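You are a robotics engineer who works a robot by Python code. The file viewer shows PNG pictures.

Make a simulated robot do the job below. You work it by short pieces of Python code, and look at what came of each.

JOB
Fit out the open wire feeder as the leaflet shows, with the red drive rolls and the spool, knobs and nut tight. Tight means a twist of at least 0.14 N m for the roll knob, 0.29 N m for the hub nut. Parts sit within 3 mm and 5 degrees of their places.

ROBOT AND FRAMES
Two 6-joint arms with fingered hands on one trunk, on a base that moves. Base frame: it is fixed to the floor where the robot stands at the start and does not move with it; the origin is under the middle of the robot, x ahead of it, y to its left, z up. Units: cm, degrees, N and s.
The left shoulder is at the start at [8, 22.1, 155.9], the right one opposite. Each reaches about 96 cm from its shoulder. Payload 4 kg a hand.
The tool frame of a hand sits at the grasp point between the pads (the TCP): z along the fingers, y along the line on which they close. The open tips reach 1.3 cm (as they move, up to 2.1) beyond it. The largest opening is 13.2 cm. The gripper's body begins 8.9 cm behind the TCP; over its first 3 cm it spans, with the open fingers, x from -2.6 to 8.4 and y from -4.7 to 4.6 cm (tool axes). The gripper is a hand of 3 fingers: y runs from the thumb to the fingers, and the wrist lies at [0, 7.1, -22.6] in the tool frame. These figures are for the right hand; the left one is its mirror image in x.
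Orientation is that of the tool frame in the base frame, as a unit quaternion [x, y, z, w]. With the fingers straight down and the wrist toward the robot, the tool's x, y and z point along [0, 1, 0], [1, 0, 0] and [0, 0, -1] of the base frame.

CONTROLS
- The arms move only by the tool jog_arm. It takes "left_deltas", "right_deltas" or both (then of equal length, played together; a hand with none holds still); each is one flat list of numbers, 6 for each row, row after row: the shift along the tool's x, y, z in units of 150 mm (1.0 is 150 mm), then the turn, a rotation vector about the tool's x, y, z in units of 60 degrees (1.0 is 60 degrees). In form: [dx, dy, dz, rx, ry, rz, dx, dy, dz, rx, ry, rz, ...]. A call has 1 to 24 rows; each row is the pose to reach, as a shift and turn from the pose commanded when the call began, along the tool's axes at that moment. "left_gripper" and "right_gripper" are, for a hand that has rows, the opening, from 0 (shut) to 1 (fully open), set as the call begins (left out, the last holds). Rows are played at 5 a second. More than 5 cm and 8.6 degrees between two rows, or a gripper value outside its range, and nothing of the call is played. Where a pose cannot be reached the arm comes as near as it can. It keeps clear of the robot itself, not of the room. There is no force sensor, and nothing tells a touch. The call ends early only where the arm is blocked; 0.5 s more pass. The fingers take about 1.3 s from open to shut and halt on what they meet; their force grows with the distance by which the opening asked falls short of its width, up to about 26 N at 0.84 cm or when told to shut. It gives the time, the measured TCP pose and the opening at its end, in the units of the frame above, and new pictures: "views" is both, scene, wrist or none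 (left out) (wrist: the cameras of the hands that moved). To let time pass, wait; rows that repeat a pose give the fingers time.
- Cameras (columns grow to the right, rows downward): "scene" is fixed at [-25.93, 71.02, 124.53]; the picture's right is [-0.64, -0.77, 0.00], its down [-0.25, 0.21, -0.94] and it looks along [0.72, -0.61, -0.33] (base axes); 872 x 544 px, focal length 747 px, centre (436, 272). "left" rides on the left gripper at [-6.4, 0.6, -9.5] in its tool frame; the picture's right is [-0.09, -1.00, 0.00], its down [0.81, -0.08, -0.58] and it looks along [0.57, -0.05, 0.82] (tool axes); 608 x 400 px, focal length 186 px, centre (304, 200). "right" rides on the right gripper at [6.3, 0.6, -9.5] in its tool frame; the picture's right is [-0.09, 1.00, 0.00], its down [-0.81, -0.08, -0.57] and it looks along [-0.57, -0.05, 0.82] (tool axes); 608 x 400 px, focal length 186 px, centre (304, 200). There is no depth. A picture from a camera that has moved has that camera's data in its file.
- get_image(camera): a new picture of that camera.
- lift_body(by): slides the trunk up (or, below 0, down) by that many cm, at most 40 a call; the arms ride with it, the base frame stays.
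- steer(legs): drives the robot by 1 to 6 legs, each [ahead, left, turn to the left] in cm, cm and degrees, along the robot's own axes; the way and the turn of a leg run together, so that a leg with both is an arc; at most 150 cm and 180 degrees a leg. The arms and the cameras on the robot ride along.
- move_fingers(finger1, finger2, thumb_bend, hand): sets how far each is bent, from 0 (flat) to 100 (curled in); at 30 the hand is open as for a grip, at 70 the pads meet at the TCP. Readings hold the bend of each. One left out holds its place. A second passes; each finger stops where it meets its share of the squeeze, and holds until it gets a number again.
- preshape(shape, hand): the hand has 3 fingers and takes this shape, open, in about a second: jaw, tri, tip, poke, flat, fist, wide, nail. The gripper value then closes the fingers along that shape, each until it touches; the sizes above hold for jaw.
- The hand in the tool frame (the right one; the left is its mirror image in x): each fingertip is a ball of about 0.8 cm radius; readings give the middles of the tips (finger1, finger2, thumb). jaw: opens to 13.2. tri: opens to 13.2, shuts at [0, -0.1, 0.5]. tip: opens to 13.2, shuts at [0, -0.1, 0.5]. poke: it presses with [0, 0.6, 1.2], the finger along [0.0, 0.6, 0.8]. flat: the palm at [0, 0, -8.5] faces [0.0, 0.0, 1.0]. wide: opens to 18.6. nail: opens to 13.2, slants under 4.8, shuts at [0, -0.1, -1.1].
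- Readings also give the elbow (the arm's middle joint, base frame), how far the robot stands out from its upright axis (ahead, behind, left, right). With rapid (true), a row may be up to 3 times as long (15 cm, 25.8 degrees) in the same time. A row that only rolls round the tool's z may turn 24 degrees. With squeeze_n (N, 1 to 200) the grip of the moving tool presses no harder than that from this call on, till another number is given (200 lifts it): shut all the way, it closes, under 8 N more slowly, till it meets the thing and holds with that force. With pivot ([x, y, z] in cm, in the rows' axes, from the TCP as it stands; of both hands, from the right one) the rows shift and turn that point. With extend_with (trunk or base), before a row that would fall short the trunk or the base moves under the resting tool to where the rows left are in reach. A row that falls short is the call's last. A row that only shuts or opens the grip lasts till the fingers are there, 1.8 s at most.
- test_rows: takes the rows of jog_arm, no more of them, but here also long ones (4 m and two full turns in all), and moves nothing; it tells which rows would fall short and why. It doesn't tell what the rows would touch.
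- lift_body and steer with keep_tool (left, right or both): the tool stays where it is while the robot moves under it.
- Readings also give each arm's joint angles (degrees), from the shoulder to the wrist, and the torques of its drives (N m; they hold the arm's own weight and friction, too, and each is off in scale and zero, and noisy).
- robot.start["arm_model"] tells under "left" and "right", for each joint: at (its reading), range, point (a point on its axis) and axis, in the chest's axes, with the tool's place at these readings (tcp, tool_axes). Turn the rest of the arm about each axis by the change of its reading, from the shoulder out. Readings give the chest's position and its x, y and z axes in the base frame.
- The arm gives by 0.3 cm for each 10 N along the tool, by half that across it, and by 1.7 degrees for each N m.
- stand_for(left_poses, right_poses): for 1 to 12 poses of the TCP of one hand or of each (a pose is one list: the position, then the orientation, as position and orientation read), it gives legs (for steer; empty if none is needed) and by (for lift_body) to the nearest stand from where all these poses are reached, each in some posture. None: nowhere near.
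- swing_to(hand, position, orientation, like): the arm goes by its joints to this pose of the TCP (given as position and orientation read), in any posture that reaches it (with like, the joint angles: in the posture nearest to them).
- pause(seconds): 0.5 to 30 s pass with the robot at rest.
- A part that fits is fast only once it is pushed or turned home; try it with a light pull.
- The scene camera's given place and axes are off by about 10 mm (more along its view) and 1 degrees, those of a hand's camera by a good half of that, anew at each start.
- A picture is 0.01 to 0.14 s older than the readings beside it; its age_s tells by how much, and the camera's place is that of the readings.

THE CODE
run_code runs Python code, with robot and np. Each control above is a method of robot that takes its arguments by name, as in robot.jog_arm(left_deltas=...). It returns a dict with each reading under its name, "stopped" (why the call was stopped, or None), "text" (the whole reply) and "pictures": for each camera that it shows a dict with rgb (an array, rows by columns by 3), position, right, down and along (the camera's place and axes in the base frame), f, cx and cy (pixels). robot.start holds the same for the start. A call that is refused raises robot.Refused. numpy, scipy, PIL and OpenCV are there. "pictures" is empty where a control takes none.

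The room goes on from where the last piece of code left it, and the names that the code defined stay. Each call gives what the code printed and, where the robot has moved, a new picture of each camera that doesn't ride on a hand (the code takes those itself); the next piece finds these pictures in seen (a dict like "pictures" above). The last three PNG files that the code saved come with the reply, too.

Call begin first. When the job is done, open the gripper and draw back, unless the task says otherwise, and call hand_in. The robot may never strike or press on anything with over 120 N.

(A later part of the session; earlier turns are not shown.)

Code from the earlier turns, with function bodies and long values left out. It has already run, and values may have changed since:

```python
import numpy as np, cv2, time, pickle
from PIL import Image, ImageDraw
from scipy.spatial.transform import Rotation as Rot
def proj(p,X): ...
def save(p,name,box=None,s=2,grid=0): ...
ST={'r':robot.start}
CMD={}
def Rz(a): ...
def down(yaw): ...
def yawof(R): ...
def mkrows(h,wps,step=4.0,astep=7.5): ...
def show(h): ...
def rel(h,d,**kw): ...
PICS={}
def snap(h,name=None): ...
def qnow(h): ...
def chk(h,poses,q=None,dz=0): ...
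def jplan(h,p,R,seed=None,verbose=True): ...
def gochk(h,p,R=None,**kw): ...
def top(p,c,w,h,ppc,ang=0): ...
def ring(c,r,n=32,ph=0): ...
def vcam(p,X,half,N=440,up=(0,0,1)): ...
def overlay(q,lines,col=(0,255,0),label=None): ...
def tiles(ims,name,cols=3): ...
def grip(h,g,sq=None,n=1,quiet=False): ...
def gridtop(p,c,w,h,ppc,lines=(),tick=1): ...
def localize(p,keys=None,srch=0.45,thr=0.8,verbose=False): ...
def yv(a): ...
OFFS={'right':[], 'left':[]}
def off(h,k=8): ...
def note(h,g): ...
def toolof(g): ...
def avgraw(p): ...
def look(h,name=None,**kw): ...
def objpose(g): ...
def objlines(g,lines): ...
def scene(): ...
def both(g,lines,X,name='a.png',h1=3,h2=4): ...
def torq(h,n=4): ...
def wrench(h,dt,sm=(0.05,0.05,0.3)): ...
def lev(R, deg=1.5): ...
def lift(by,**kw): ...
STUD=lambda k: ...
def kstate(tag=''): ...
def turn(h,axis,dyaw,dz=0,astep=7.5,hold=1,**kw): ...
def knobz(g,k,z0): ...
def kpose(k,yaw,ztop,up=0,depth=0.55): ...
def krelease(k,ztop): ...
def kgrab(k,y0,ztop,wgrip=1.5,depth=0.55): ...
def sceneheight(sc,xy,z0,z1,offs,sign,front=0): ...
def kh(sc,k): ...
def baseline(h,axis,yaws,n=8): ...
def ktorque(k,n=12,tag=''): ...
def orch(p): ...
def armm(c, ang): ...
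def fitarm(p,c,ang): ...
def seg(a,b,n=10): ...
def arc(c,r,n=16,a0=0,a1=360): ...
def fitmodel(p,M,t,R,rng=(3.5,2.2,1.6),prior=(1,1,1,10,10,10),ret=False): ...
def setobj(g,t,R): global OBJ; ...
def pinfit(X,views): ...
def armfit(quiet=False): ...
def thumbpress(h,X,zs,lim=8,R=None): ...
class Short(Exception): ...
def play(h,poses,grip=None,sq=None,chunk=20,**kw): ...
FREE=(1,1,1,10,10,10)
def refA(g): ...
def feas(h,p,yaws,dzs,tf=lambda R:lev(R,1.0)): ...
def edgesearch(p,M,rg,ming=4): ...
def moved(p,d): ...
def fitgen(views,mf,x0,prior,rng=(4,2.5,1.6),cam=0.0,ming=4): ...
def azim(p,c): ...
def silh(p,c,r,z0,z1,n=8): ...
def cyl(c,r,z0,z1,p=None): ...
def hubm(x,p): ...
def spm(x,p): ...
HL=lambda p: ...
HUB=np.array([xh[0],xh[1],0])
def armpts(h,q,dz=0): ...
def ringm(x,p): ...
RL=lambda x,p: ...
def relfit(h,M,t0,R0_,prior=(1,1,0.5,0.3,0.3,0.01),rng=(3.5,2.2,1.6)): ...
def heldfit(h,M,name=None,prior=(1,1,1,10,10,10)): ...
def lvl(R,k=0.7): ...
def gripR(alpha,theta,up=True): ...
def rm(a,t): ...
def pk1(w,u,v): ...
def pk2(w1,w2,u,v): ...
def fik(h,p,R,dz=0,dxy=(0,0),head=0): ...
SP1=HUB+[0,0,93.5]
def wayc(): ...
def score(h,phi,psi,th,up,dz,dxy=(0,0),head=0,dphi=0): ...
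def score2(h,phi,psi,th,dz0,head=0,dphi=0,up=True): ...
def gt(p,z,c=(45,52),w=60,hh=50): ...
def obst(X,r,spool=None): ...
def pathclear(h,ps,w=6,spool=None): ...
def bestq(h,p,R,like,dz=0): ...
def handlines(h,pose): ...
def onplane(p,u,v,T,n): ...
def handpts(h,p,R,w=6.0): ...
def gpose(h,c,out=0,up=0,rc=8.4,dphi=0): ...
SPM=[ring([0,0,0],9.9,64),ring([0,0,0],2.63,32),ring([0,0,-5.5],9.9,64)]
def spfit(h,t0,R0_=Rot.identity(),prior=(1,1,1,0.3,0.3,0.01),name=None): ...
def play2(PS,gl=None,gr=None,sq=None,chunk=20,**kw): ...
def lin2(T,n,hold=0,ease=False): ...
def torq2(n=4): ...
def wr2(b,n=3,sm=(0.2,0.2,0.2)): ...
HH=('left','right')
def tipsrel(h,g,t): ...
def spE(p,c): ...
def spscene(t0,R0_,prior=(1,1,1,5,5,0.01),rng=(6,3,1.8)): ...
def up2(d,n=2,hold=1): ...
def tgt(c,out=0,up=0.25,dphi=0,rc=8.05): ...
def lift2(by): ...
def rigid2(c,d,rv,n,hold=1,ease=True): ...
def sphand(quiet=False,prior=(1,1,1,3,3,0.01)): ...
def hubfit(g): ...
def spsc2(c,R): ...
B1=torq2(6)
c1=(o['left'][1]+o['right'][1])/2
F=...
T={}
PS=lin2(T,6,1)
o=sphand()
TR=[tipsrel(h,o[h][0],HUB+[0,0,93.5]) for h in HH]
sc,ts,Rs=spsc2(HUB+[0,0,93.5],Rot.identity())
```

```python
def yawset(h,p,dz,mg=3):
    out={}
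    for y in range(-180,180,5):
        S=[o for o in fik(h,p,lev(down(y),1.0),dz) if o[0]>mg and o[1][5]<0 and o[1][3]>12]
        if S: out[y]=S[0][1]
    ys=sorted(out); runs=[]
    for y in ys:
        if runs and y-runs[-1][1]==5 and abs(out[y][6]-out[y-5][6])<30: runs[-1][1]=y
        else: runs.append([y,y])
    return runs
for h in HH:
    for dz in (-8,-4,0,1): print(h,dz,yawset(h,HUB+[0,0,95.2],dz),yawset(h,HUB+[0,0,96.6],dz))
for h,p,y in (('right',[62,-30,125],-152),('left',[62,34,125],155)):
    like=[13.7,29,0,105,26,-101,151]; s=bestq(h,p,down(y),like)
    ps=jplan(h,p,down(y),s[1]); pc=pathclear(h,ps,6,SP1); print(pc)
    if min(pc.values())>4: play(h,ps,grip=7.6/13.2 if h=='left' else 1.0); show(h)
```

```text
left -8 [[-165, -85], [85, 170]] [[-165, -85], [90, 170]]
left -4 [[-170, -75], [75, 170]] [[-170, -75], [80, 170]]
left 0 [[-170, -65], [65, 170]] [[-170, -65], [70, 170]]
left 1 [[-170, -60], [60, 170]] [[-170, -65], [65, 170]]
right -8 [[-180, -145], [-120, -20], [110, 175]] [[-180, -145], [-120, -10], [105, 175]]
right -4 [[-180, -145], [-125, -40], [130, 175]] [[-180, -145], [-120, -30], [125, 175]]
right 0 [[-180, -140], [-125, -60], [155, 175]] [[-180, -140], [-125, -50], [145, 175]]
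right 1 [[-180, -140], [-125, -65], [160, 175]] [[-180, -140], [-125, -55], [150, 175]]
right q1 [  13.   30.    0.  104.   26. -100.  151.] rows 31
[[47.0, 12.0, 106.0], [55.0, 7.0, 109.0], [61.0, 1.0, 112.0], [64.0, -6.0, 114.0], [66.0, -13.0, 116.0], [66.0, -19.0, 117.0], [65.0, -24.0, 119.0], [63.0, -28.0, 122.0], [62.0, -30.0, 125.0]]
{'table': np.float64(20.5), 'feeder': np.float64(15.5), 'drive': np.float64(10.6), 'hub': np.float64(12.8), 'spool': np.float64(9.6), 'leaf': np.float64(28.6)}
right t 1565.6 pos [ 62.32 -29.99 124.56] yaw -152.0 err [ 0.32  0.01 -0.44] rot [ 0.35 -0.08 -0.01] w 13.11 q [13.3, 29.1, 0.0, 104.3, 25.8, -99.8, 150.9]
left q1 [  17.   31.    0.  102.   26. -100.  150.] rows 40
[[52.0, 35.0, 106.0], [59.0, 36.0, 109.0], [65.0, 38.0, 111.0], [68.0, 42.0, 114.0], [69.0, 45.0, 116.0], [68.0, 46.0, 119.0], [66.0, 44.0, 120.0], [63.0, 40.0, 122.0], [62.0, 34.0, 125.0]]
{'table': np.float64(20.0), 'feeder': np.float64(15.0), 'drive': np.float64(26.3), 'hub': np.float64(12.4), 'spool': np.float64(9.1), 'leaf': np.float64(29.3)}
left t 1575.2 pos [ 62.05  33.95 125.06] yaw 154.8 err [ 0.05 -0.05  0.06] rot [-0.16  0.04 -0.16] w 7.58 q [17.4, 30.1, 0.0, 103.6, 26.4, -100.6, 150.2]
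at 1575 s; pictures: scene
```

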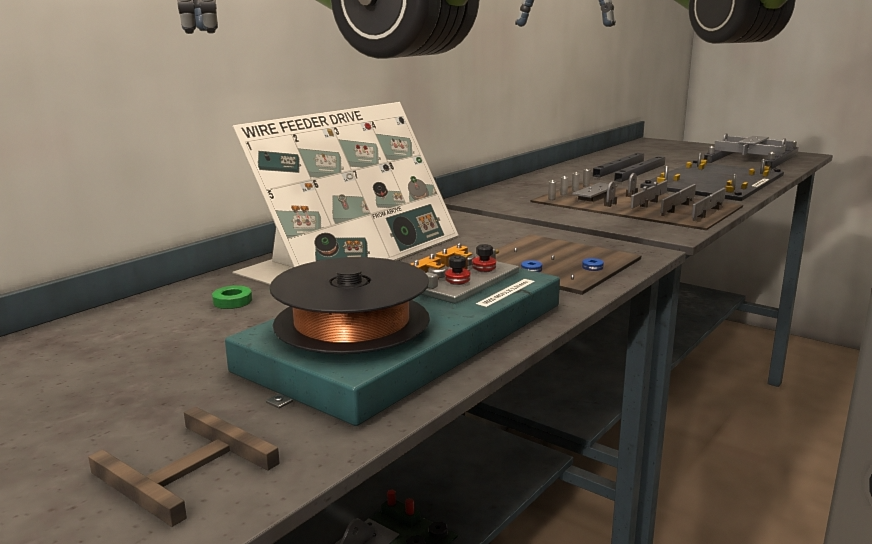

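```python
h='left'
NUT0=np.array([81.3,25.05,82.0])
for p,dz in (([75,32,96],-26),([81.3,25.05,90],-26),([81.3,25.05,83.5],-26),([81.3,25.05,83.5],-27)):
    s=bestq(h,p,down(158),qnow(h),dz); print(p,round(s[0]),s[1].round(0),'elbow',s[3].round(0),'wrist',s[4].round(0),pathclear(h,[(np.array(p,float),down(158))],7.6,SP1))
gochk(h,[75,32,122.5],down(158))
lift(-26.5)
gochk(h,[81.3,25.05,90],lev(down(158),1.0),step=2.5); g=look(h,'Na')
save(g,'a.png'); Image.fromarray(top(g,NUT0+[0,0,1.6],9,9,80)).save('b.png')
```

```text
[75, 32, 96] 23 [ 12.  45.   0.  70.  21. -81. 149.] elbow [ 37.  28. 108.] wrist [ 68.  35. 119.] {'table': np.float64(12.7), 'feeder': np.float64(13.0), 'drive': np.float64(22.8), 'hub': np.float64(17.8), 'spool': np.float64(11.1), 'leaf': np.float64(12.6)}
[81.3, 25.05, 90] 23 [  5.  54.   0.  42.  19. -61. 149.] elbow [ 40.  25. 113.] wrist [ 75.  28. 113.] {'table': np.float64(6.7), 'feeder': np.float64(13.4), 'drive': np.float64(19.8), 'hub': np.float64(21.0), 'spool': np.float64(13.5), 'leaf': np.float64(4.6)}
[81.3, 25.05, 83.5] 22 [  5.  57.   0.  24.  23. -48. 143.] elbow [ 42.  25. 115.] wrist [ 75.  28. 106.] {'table': np.float64(0.2), 'feeder': np.float64(12.2), 'drive': np.float64(18.7), 'hub': np.float64(18.1), 'spool': np.float64(12.5), 'leaf': np.float64(3.7)}
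[81.3, 25.05, 83.5] 27 [  5.  56.   0.  29.  22. -50. 144.] elbow [ 41.  25. 113.] wrist [ 75.  28. 106.] {'table': np.float64(0.2), 'feeder': np.float64(12.2), 'drive': np.float64(18.7), 'hub': np.float64(18.1), 'spool': np.float64(12.5), 'leaf': np.float64(3.7)}
left t 1576.7 pos [ 75.03  31.82 122.49] yaw 157.8 err [ 0.03 -0.18 -0.01] rot [-0.32  0.06 -0.17] w 7.58 q [11.7, 44.6, 0.0, 72.1, 21.5, -82.2, 149.8]
[0.52, 0.07, 131.04] [-56.3, 27.7]
left t 1582.1 pos [81.51 24.77 89.99] yaw 157.7 err [ 0.21 -0.28 -0.01] rot [-0.29 -0.04 -0.27] w 7.58 q [4.6, 54.3, 0.0, 43.3, 18.9, -62.8, 149.8]
at 1582 s; pictures: scene, a.png, b.png
```

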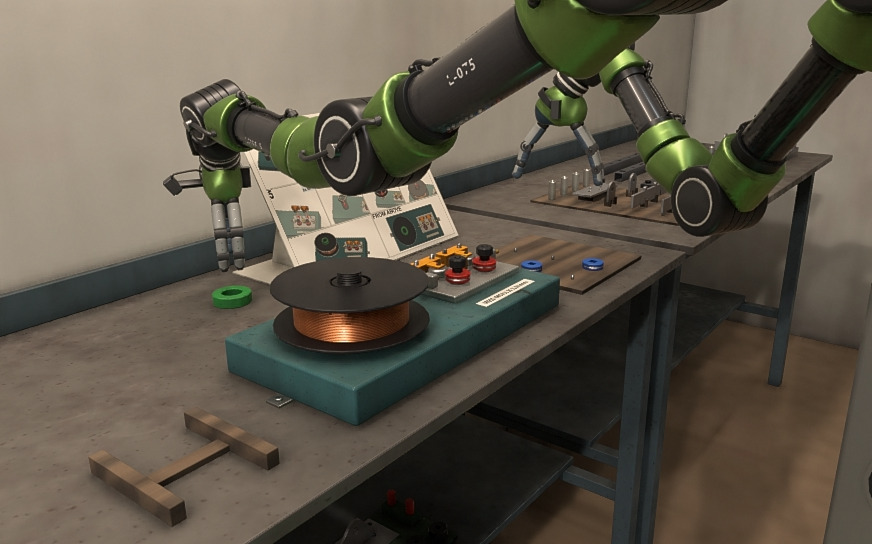

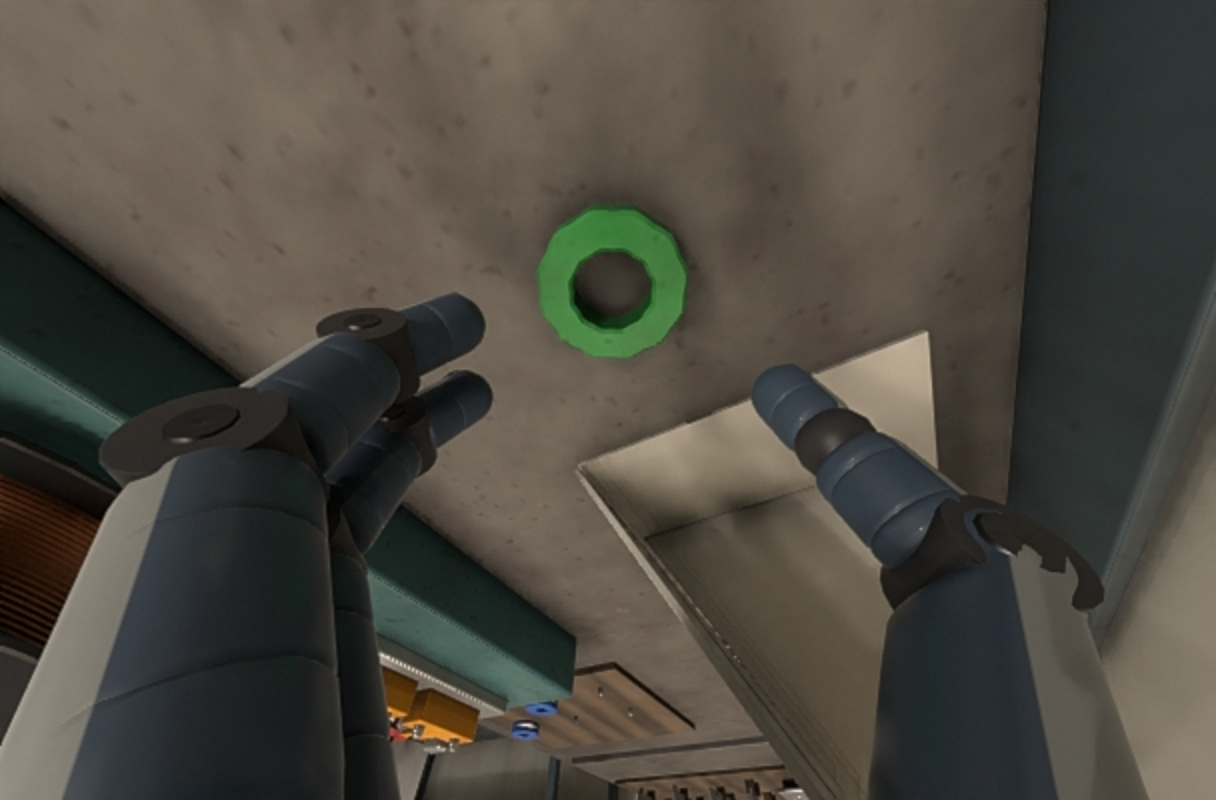

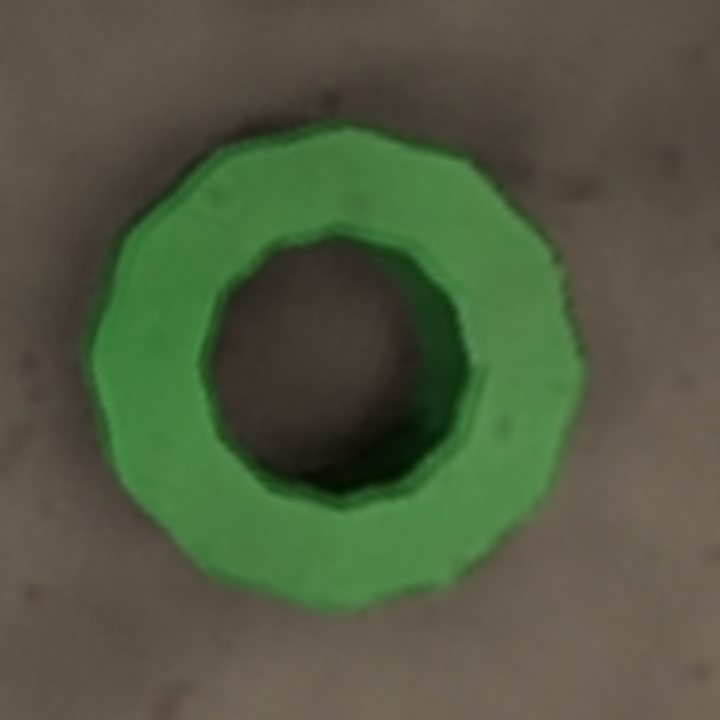

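```python
def gon(c,r,ph,n=4,N=12):
    V=[np.array(c,float)+r/np.cos(np.pi/N)*yv(ph+360/N*(k-0.5)) for k in range(N+1)]
    return np.vstack([seg(V[k]+(V[k+1]-V[k])*0.1,V[k]+(V[k+1]-V[k])*0.9,n) for k in range(N)])
def gonl(c,r,ph,N=12): return ring(c,r/np.cos(np.pi/N),N,ph-180/N)
def nutm(x,p): return np.vstack([gon(x[:3],x[4],x[3]),gon(x[:3],x[5],x[3],2)])
xn,inf,_=fitgen([PICS['Na']],nutm,[81.35,25.35,83.6,14,3.0,1.65],[1,1,0.01,10,.3,.3],rng=(3,2,1.5)); print(xn,inf)
NUTE=np.vstack([gon([0,0,1.6],xn[4],0,5),gon([0,0,1.6],xn[5],0,2)]); NUTM=[gonl([0,0,1.6],3.0,0),gonl([0,0,0],3.0,0),gonl([0,0,1.6],1.65,0)]
tN=np.array([xn[0],xn[1],82.0]); RN=Rz(xn[3]); NP=(1,1,0.5,0.3,0.3,8)
for dz,st in ((3.0,1.2),(1.3,0.8),(0.45,0.5),(0.45,0.5)):
    g,tN,RN,ph,inf=relfit(h,NUTE,tN,RN,prior=NP,rng=(4,2.5,1.6))
    a=RN.as_euler('zyx',degrees=True)[0]; ya=160+((a-160+15)%30-15); Rw=lev(down(ya),1.0)
    want=tN-Rw.apply([0,0.05,1.45+dz]); e=want-g['tool'][0]
    print('nut',tN,'ya %.1f'%ya,'in hand',ph,'e',e,inf)
    Rn=Rw*Rot.from_rotvec(0.5*(g['tool'][1].inv()*CMD[h][1]).as_rotvec()); P=CMD[h][0]+e
    play(h,mkrows(h,[(P+[0,0,0.25],Rn),(P,Rn)],st,4))
g,tN,RN,ph,inf=relfit(h,NUTE,tN,RN,prior=NP); print('nut',tN,'in hand',ph,inf); show(h)
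both(g,[tN+RN.apply(L) for L in NUTM],tN+[0,0,1],h1=7,h2=7)
```

```text
[81.22 25.36 83.6  13.39  2.96  1.65] [(72, 0.17)]
nut [81.22 25.36 82.  ] ya 163.3 in hand [-0.45  0.36  8.  ] e [-0.17  0.53 -3.55] (84, 0.2)
nut [81.17 25.38 82.07] ya 163.9 in hand [ 0.12 -0.02  4.2 ] e [ 0.01 -0.13 -1.45] (84, 0.21)
nut [81.14 25.32 82.08] ya 163.6 in hand [0.17 0.09 2.78] e [-0.1  -0.15 -0.88] (84, 0.33)
nut [81.16 25.31 82.  ] ya 163.9 in hand [-0.02  0.    1.98] e [ 0.05  0.   -0.08] (84, 0.42)
nut [81.13 25.18 82.06] in hand [-0.08  0.06  1.96] (84, 0.48)
left t 1587.2 pos [81.13 25.06 83.95] yaw 163.9 err [ 0.05 -0.25 -0.09] rot [-0.07  0.27  0.01] w 7.58 q [4.3, 54.2, 0.0, 33.3, 16.4, -51.4, 153.5]
at 1587 s; pictures: scene, a.png
```

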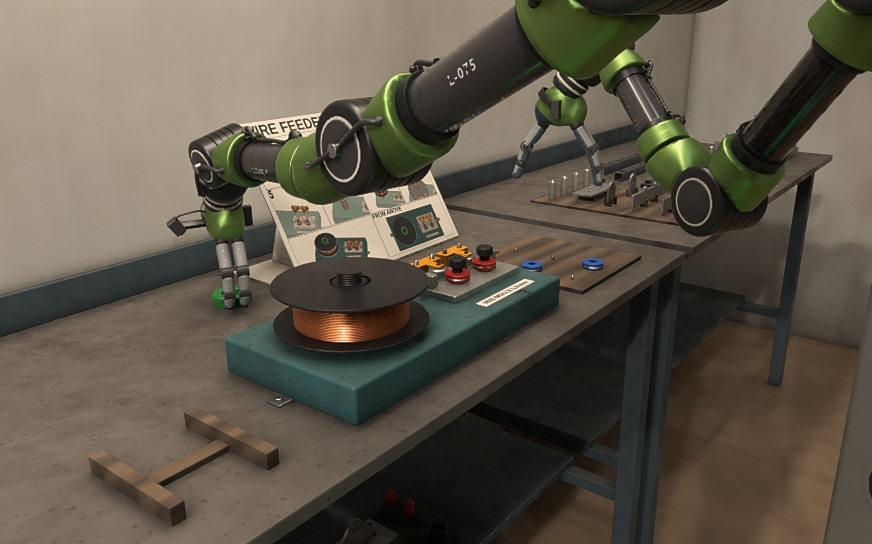

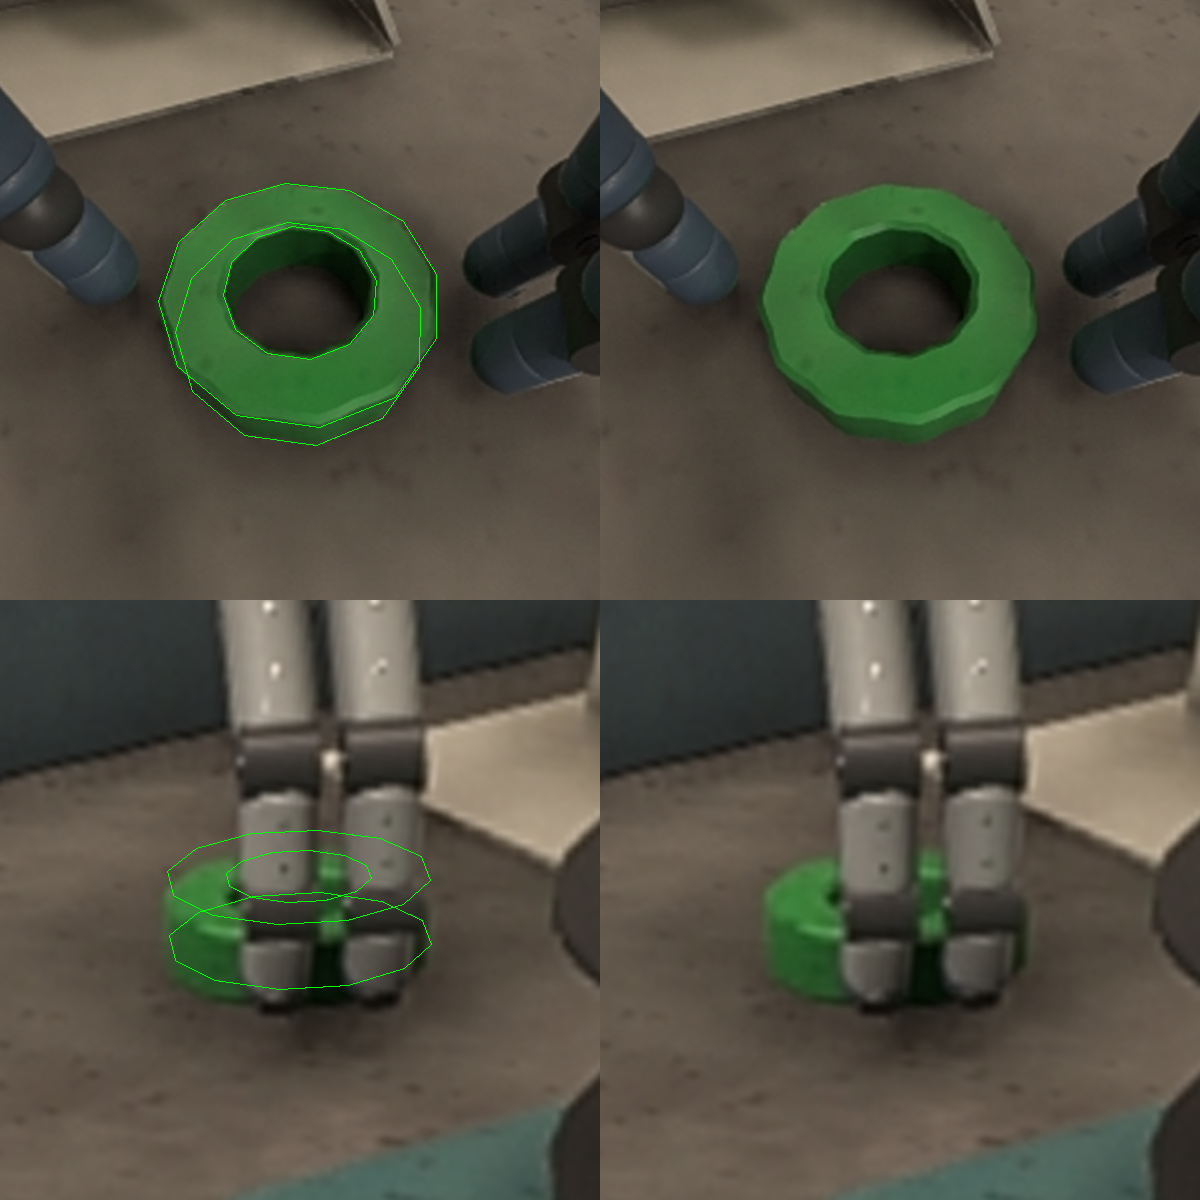

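```python
grip(h,6.8/13.2,quiet=True)
base=torq(h,4)
for i in range(6):
    rel(h,[0.02,0.06,-0.3] if i==0 else [0,0,-0.12],step=0.3,quiet=True); w=wrench(h,torq(h,3)-base)
    g,tN,RN,ph,inf=relfit(h,NUTE,tN,RN,prior=NP); print(i,'in hand',ph,'F',w,inf)
    if w[2]<-1.0: break
rel(h,[0,0,0.08],quiet=True)
grip(h,6.05/13.2); grip(h,5.2/13.2)
g,tN,RN,ph,inf=relfit(h,NUTE,tN,RN,FREE); setobj(g,tN,RN); print(ph,RN.as_euler('xyz',degrees=True),inf,wrench(h,torq(h,3)-base))
rel(h,[0,0,0.6],step=0.3,quiet=True); g,t,R=heldfit(h,NUTE)
rel(h,[0,0,1.2],step=0.5,quiet=True); g,t,R=heldfit(h,NUTE)
both(g,objlines(g,NUTM),t+[0,0,1],h1=5,h2=7)
```

```text
0 in hand [0.1  0.08 1.59] F [ 0.09 -0.02 -0.17 -0.01 -0.   -0.01] (84, 0.43)
1 in hand [0.06 0.01 1.55] F [ 0.1   0.06 -0.23 -0.02 -0.   -0.01] (84, 0.4)
2 in hand [ 0.07 -0.    1.44] F [ 0.51 -0.5  -3.27 -0.01  0.   -0.01] (84, 0.35)
left g 0.458 w 6.11 bend [52.0, 52.0, 52.0] tips [[-1.19, 3.92, 0.55], [1.29, 3.83, 0.47], [-0.01, -4.02, 0.44]]
left g 0.394 w 5.42 bend [53.0, 53.0, 54.0] tips [[-1.17, 3.62, 0.4], [1.2, 3.58, 0.55], [0.02, -3.63, 0.42]]
[-0.04  0.16  1.36] [-0.86 -0.17 13.49] (84, 0.31) [ 0.69 -0.19 -2.3  -0.    0.   -0.02]
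held [80.88 25.25 82.5 ] eul xyz [-2.27 -0.68 13.38] in hand [0.05 0.15 1.48] (84, 0.37) w 5.44 n 0
held [80.97 25.31 83.82] eul xyz [-1.93 -0.96 13.42] in hand [0.04 0.16 1.46] (84, 0.31) w 5.44 n 0
at 1603 s; pictures: scene, a.png
```

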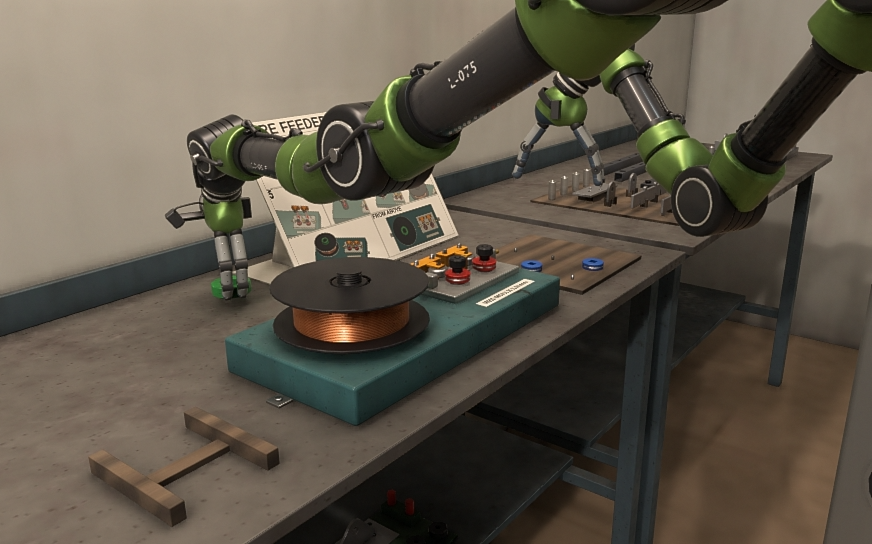

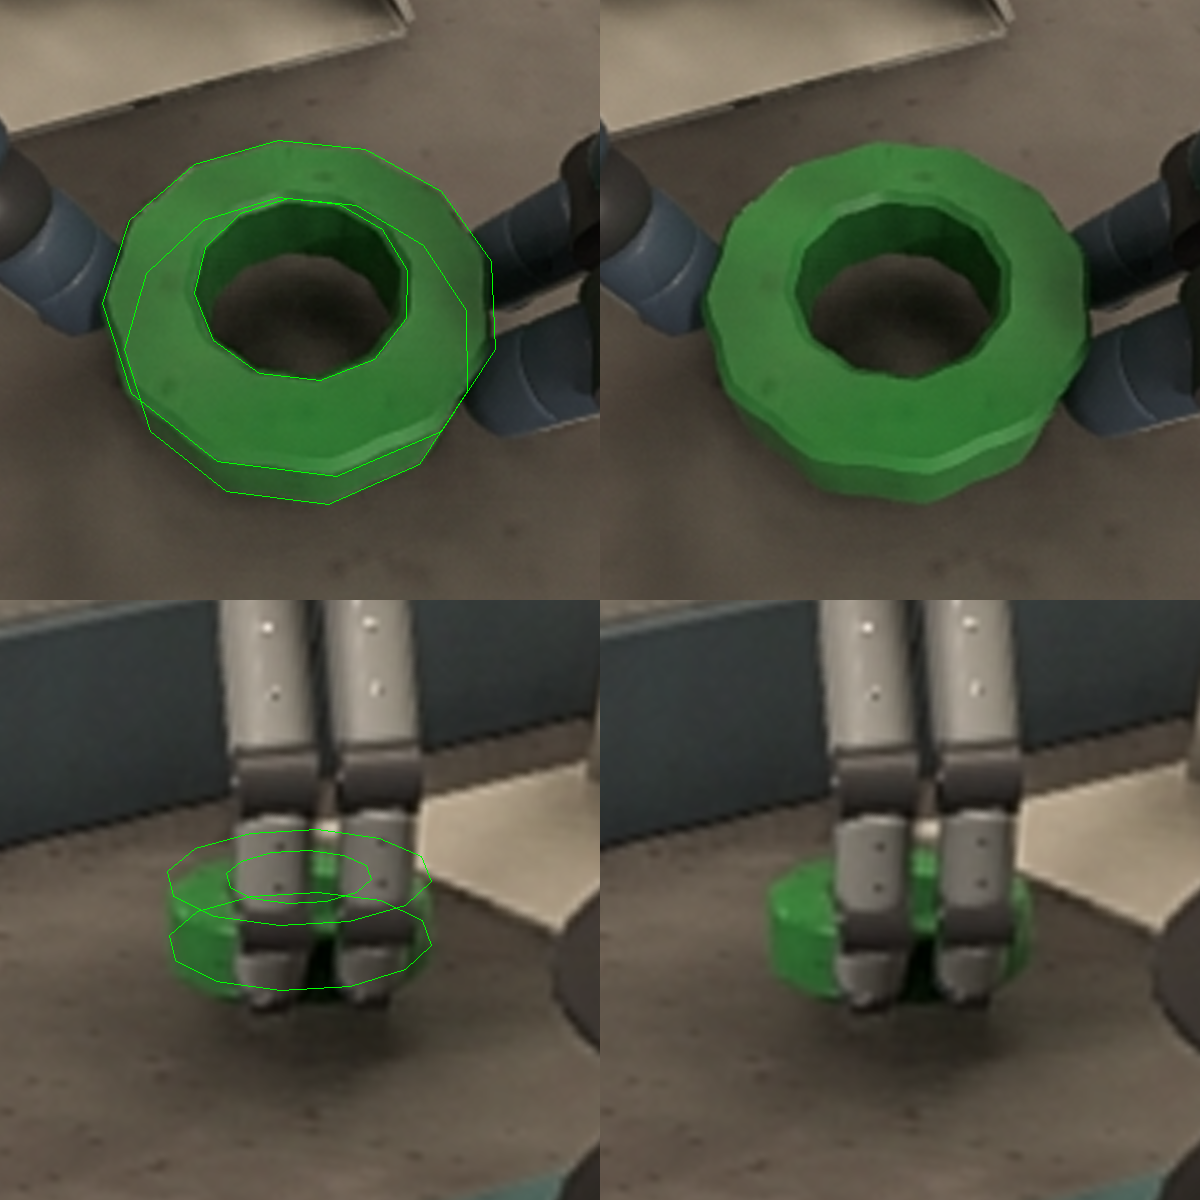

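```python
gochk(h,[80,27,90],step=1.5,quiet=True); gochk(h,[73,31,97],step=2.5,quiet=True)
g,t,R=heldfit(h,NUTE)
lift(26.5)
Rw=lev(down(164),1.0)
gochk(h,[58,27,108],Rw,step=3,quiet=True); gochk(h,HUB+[0,0,101.5],Rw,step=2)
g,t,R=heldfit(h,NUTE,'nuthub'); OFFS[h]=[]; note(h,g); print(off(h),g['d'])
save(g,'b.png')
both(g,objlines(g,NUTM)+[ring(HUB+[0,0,95.07],1.59),ring(HUB+[0,0,93.5],2.63)],HUB+[0,0,96],h1=6,h2=7)
```

```text
held [72.82 31.11 95.69] eul xyz [-0.91 -0.12 14.08] in hand [-0.04  0.15  1.4 ] (84, 0.39) w 5.44 n 0
[0.49, 0.06, 157.39] [-82.8, 1.2]
left t 1614.7 pos [ 49.34  23.41 101.51] yaw 163.8 err [-0.18  0.19  0.01] rot [-0.05  0.07 -0.17] w 5.46 q [5.2, -4.7, 0.0, 108.7, 14.4, -67.6, 157.5]
held [ 49.16  23.42 100.09] eul xyz [-1.68 -0.33 13.  ] in hand [0.03 0.15 1.47] (84, 0.31) w 5.46 n 0
[-0.18  0.17  0.06] [0. 0. 0. 0. 0. 0.]
at 1615 s; pictures: scene, b.png, a.png
```

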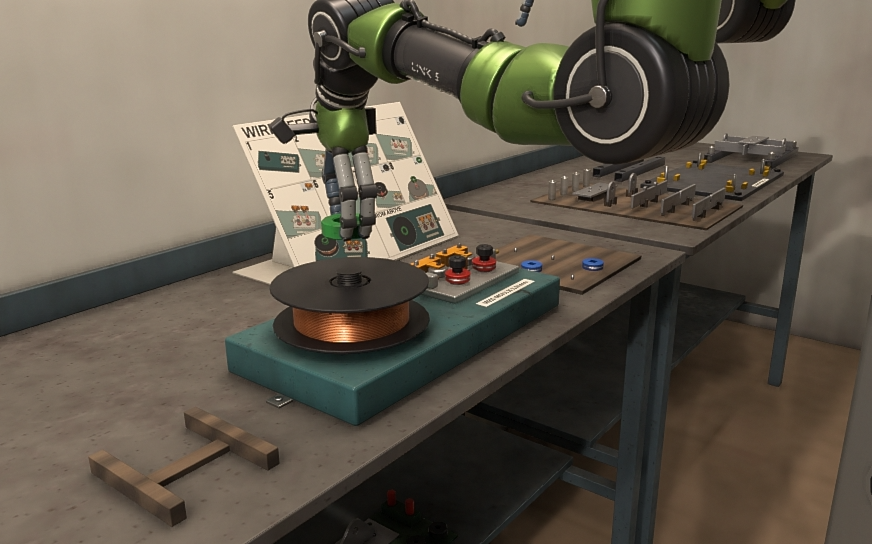

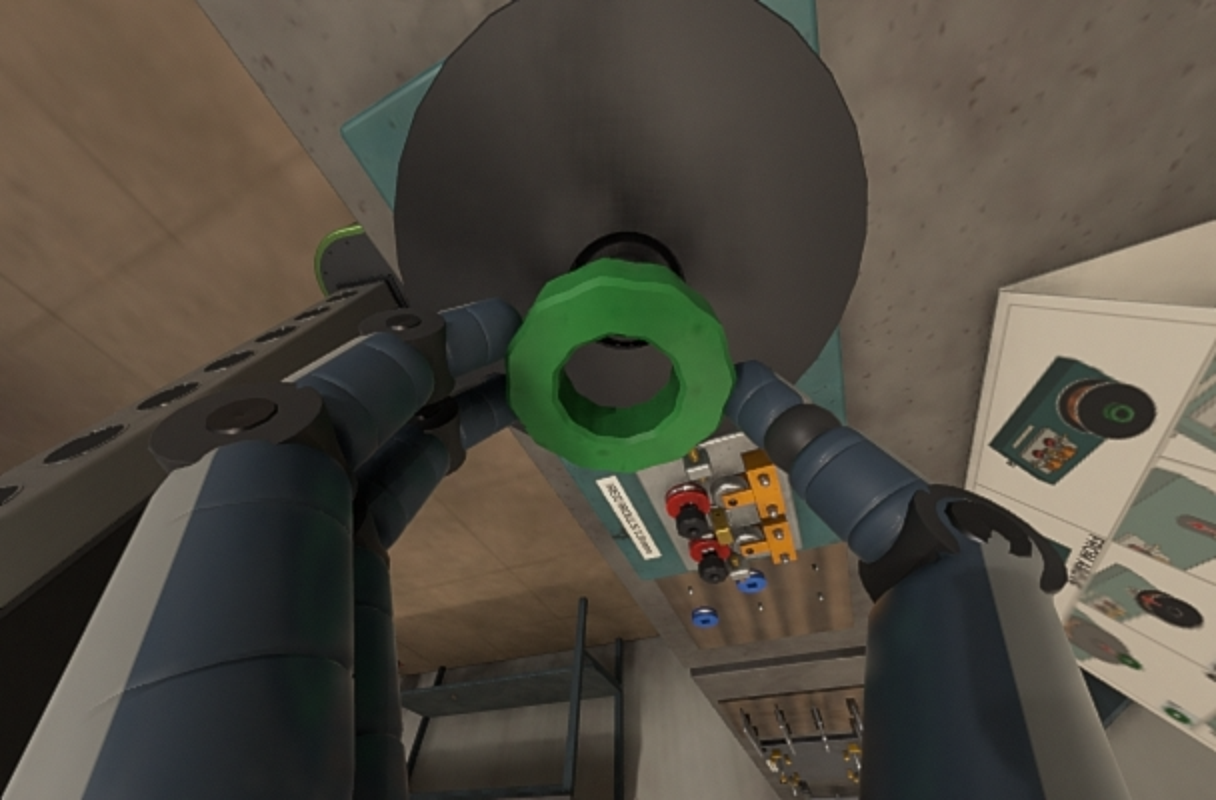

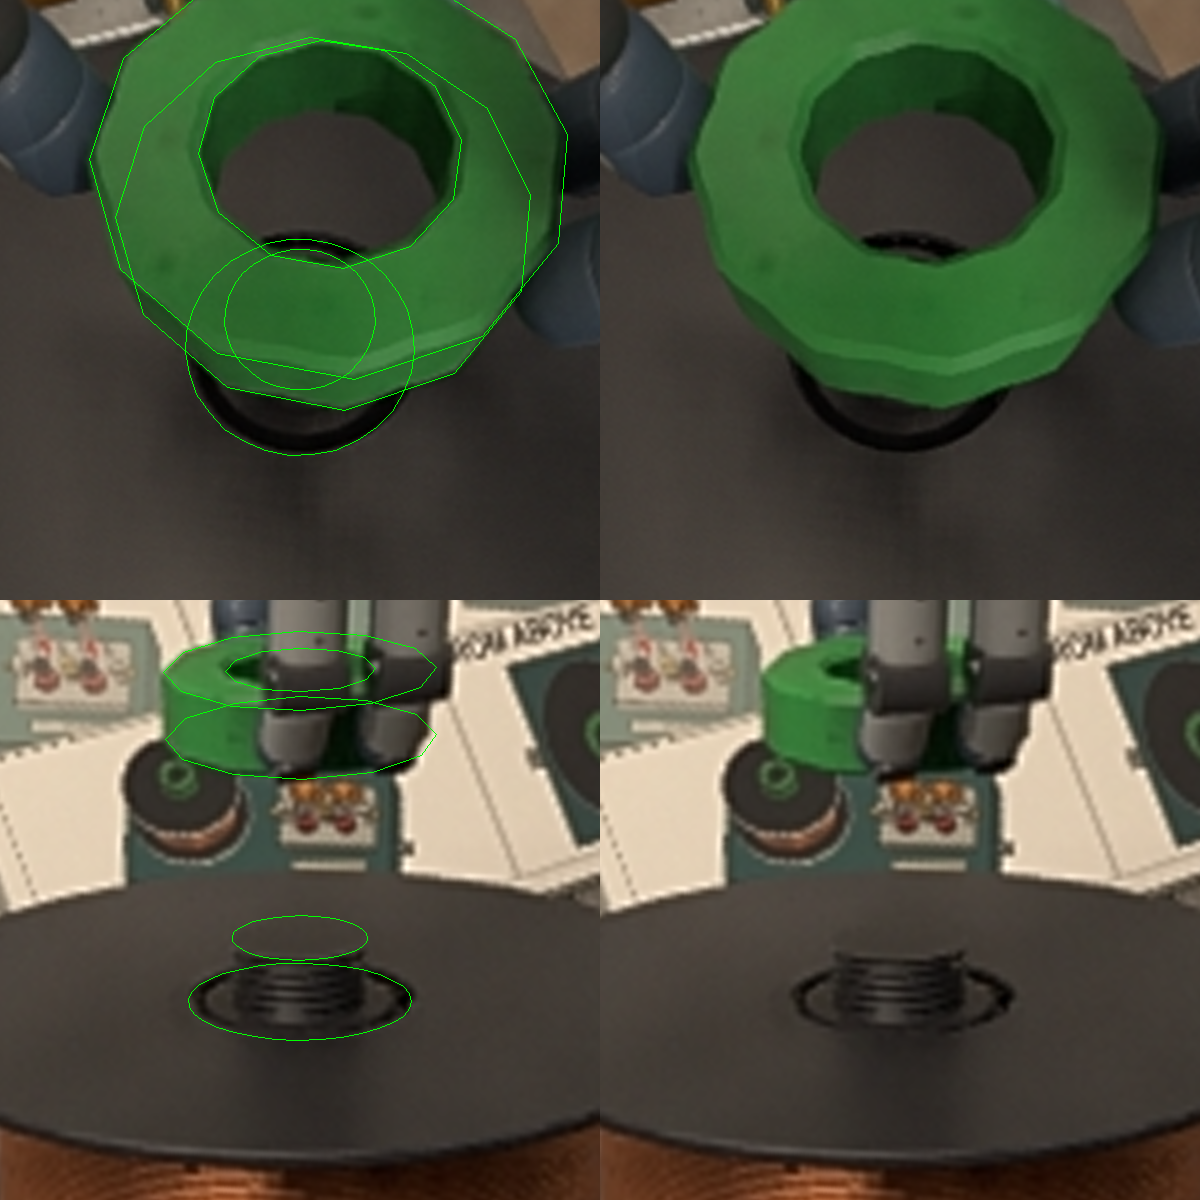

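```python
gochk(h,HUB+[0,0,98.5]-7.0*yv(74),Rw,step=2,quiet=True); g=look(h,'studtop'); print(g['position'],g['n'])
def rimm(x,p): return arc([x[0],x[1],x[2]],x[3],96)
xrim,inf,_=fitgen([g,PICS['nuthub']],rimm,[HUB[0],HUB[1],93.5,9.92],[1,1,.02,.2],rng=(4,2.5,1.6),cam=1); print(xrim,inf)
x1,inf,_=fitgen([g],rimm,[HUB[0],HUB[1],93.5,9.92],[1,1,.02,.2]); print('rim',x1,inf)
def boost(a): 
    a=a.astype(np.float32); return np.clip((a-10)*3.2,0,255).astype(np.uint8)
gb=dict(g); gb['rgb']=boost(g['rgb'])
x2,inf,_=fitgen([gb],rimm,[HUB[0],HUB[1],93.5,2.63],[1,1,.02,.2],rng=(2,1.5)); print('bore',x2,inf)
x3,inf,_=fitgen([gb],rimm,[HUB[0],HUB[1],93.45,2.2],[1,1,.02,.2],rng=(2,1.5)); print('shoulder',x3,inf)
x4,inf,_=fitgen([gb],rimm,[HUB[0],HUB[1],95.07,1.59],[1,1,.02,.2],rng=(2,1.5)); print('stud',x4,inf)
tiles([gridtop(gb,HUB+[0,0,93.5],8,8,70,[ring(x2[:3],x2[3]),ring(x3[:3],x3[3])]),gridtop(gb,HUB+[0,0,95.07],8,8,70,[])],'a.png',2); save(gb,'b.png')
```

```text
[ 48.44  22.12 107.12] 0
[49.43 23.16 93.5  10.01] [(43, 0.17), (59, 0.21)]
rim [49.44 23.17 93.5  10.  ] [(43, 0.16)]
bore [49.45 23.18 93.5   2.7 ] [(65, 0.08)]
shoulder [49.51 23.24 93.45  2.16] [(70, 0.1)]
stud [49.5  23.23 95.07  1.59] [(71, 0.09)]
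at 1616 s; pictures: scene, a.png, b.png
```

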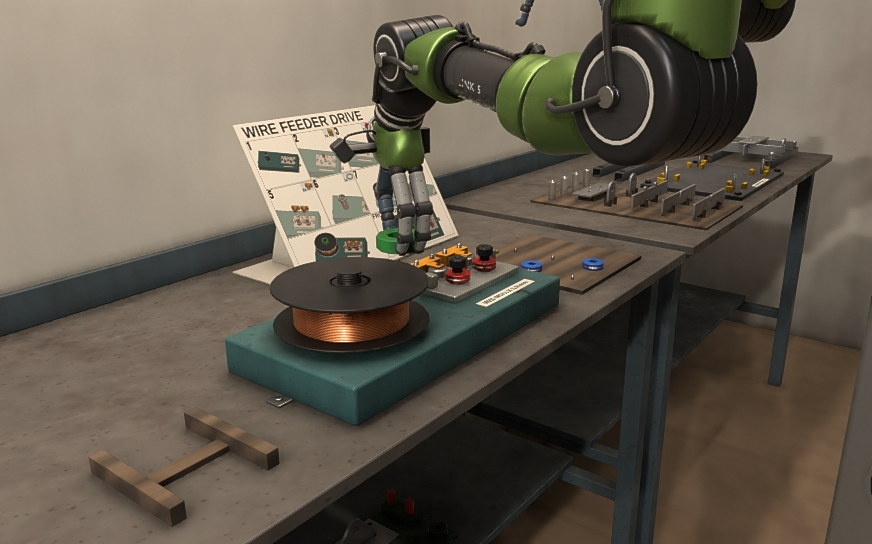

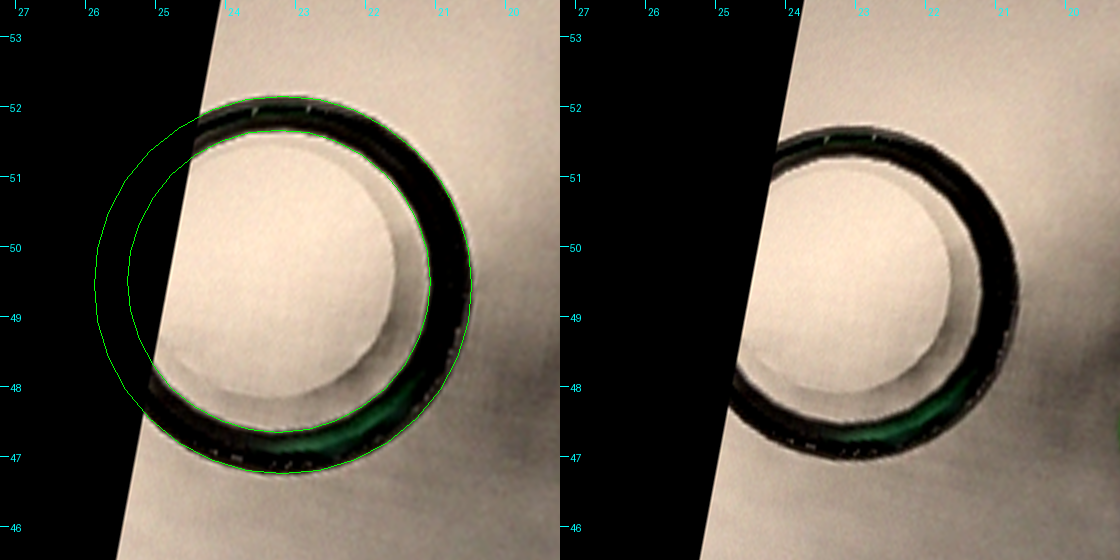

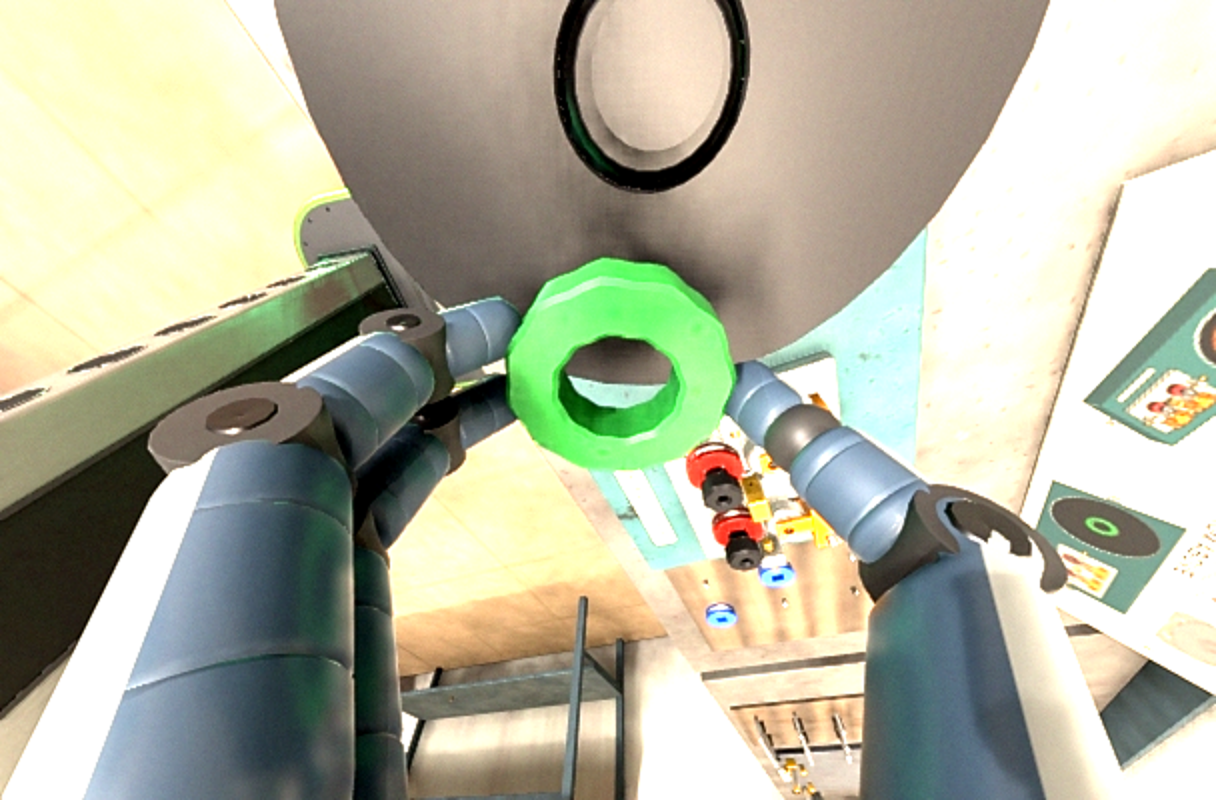

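```python
src='''
RIMC=HUB+[-0.06,-0.06,93.5]
def lookrim(h,name=None):
    g=localize(avgraw(snap(h)),keys=[])
    M=arc([0,0,0],10.0,120); uv=proj(g,RIMC+M[:,:3]); ok=np.array([(6<u<602 and 6<v<340) for u,v in uv])
    t,R,inf=fitmodel(g,M[ok],RIMC,Rot.identity(),rng=(5,2.5,1.6),prior=(0.2,0.2,0.1,0.01,0.01,0.01))
    g=dict(g); g['position']=g['position']+(RIMC-t); g['tool']=toolof(g); g['n']=inf; g['d']=RIMC-t
    if name: PICS[name]=g
    return g
def nutfit(g,t0,R0_,prior=(0.3,0.3,0.5,0.3,0.3,8)):
    t,R,inf=fitmodel(g,NUTE,t0,R0_,prior=prior); return t,R,inf
def hubpose(y,z,obj=None):
    R=lev(down(y),1.0); o=np.array([0,0.1,1.42]) if obj is None else obj
    return HUB+[0,0,z]-R.apply(o),R
'''
open('lib20.py','w').write(src); exec(src)
OB=np.array([0.01,0.15,1.43])
YB=[166,148,130,112,94,76]; TB=[]; OY=[]
p,R=hubpose(166,96.2,OB); gochk(h,p,R,step=2,quiet=True)
for y in YB:
    p,R=hubpose(y,96.2,OB); gochk(h,p,R,astep=5,quiet=True); TB.append(torq(h,10))
    g=lookrim(h); t,Rn,inf=nutfit(g,*objpose(g)); OY.append(g['tool'][0]-CMD[h][0])
    print(y,'off',OY[-1],'d',g['d'],g['n'],'nut',t-HUB,g['tool'][1].inv().apply(t-g['tool'][0]),inf,'rot',np.degrees((g['tool'][1]*R.inv()).as_rotvec()),ST['r']['left_joint angles'])
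TB=np.array(TB); print(TB)
```

```text
166 off [0.04 0.17 0.27] d [-0.03  0.05  0.03] (80, 0.15) nut [ 0.04  0.15 96.45] [0.03 0.15 1.46] (84, 0.35) rot [ 0.09 -0.18 -0.08] [4.7, -4.9, 0.0, 102.8, 13.3, -60.8, 158.7]
148 off [0.07 0.09 0.18] d [-0.04  0.05 -0.05] (80, 0.15) nut [ 0.06  0.04 96.33] [0.05 0.15 1.48] (84, 0.36) rot [-0.36 -0.14 -0.18] [7.6, -3.3, 0.0, 101.1, 26.1, -67.8, 136.8]
130 off [0.05 0.08 0.14] d [0.1  0.04 0.08] (79, 0.18) nut [ 0.02  0.07 96.3 ] [0.04 0.16 1.47] (84, 0.3) rot [-0.12 -0.02 -0.03] [9.6, -0.9, 0.0, 98.5, 33.9, -77.6, 118.9]
112 off [0.02 0.08 0.1 ] d [-0.09  0.01 -0.06] (78, 0.2) nut [ 0.06  0.08 96.33] [-0.03  0.13  1.4 ] (84, 0.36) rot [0.05 0.03 0.15] [10.6, 1.9, 0.0, 95.3, 38.1, -88.4, 103.5]
94 off [-0.01  0.08  0.09] d [-0.   -0.   -0.09] (77, 0.2) nut [ 0.02  0.06 96.31] [-0.01  0.14  1.41] (83, 0.44) rot [-0.07 -0.17  0.04] [10.8, 5.0, 0.0, 91.7, 39.5, -99.3, 88.8]
76 off [0.05 0.11 0.03] d [-0.01  0.05  0.02] (81, 0.22) nut [ 0.03  0.12 96.2 ] [0.04 0.16 1.46] (84, 0.37) rot [-0.1  -0.11 -0.13] [10.1, 8.2, 0.0, 87.7, 37.7, -109.5, 74.3]
[[-1.85  8.22 -1.51 12.94  0.24  0.26  0.34]
 [-1.81  8.66 -1.45 12.79  0.47  0.18  0.34]
 [-1.8   9.27 -1.51 12.59  0.66  0.09  0.34]
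 [-1.81  9.93 -1.53 12.32  0.75 -0.    0.33]
 [-1.82 10.86 -1.48 12.11  0.78 -0.1   0.34]
 [-1.8  11.68 -1.51 11.83  0.72 -0.19  0.33]]
at 1655 s; pictures: scene
```

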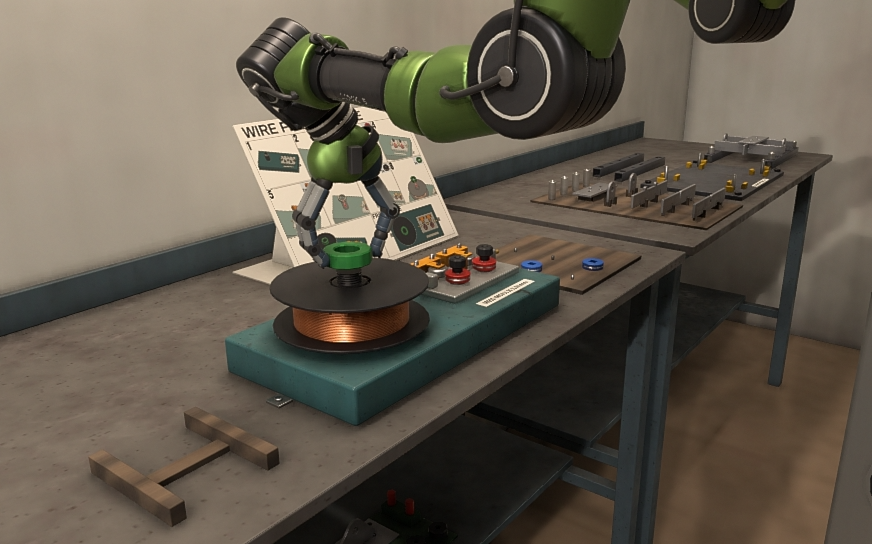

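```python
YB=np.array(YB,float); co=np.polyfit((YB-120)/45,TB,3); NB=lambda y:np.array([np.polyval(co[:,j],(y-120)/45) for j in range(7)])
cz=np.polyfit(YB,np.array(OY)[:,2],1); NOFF=np.array([0.04,0.09,0.0])
def noff(y): return NOFF+[0,0,np.polyval(cz,y)]
def npose(y,z,obj=None):
    p,R=hubpose(y,z,OB if obj is None else obj); return p-noff(y),R
def nforce(n=3,sm=(0.1,0.1,1.0)): return wrench('left',torq('left',n)-NB(yawof(CMD['left'][1])),sm)
sc=scene(); im1=overlay(vcam(sc,HUB+[0,0,96],4.5,600),[HUB+[0,0,96.2]+L for L in NUTM]); im2=vcam(sc,HUB+[0,0,96],4.5,600)['rgb']
ps=[npose(y,96.2) for y in np.linspace(76,166,15)[1:]]; play(h,ps)
for z in (95.6,95.3,95.3):
    p,R=npose(166,z); play(h,mkrows(h,[(p+[0,0,0.2],R),(p,R)],0.4))
    g=lookrim(h); t,Rn,inf=nutfit(g,*objpose(g)); e=t-HUB-[0,0,z]; print(z,'nut err',e,inf,nforce(2))
    NOFF=NOFF+0.5*e*[1,1,0]
for z in (95.15,95.0,94.85,94.7,94.55,94.4,94.2,94.0,93.8):
    p,R=npose(166,z); play(h,[(p,R),(p,R)]); w=nforce(3)
    g=lookrim(h); t,Rn,inf=nutfit(g,*objpose(g)); print(z,'nut',t-HUB,'in hand',g['tool'][1].inv().apply(t-g['tool'][0]),'F',w)
    if w[2]<-3.5: break
ZC=z; sc=scene()
tiles([im1,im2,vcam(g,HUB+[0,0,96],4.5,600)['rgb'],vcam(sc,HUB+[0,0,96],4.5,600)['rgb']],'a.png',2)
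```

```text
95.6 nut err [ 0.03  0.17 -0.13] (84, 0.34) [-0.23 -0.15  0.11  0.03 -0.03  0.02]
95.3 nut err [ 0.15  0.13 -0.13] (84, 0.38) [ 0.36 -0.08 -0.45 -0.    0.05 -0.02]
95.3 nut err [ 0.03 -0.02 -0.13] (84, 0.35) [-0.11  0.17  0.08 -0.03 -0.02 -0.02]
95.15 nut [ 0.01 -0.06 94.97] in hand [0.03 0.15 1.47] F [-0.2   0.14  0.09 -0.01 -0.02  0.  ]
95.0 nut [ 0.05  0.02 94.91] in hand [0.01 0.14 1.44] F [ 0.03  0.08 -0.1  -0.01  0.01 -0.02]
94.85 nut [ 0.03  0.   94.74] in hand [-0.01  0.14  1.44] F [-0.12 -0.7   0.04 -0.06 -0.05 -0.06]
94.7 nut [ 0.03  0.05 94.63] in hand [-0.03  0.11  1.41] F [ 0.02 -1.78 -3.92 -0.1  -0.04 -0.08]
at 1673 s; pictures: scene, a.png
```

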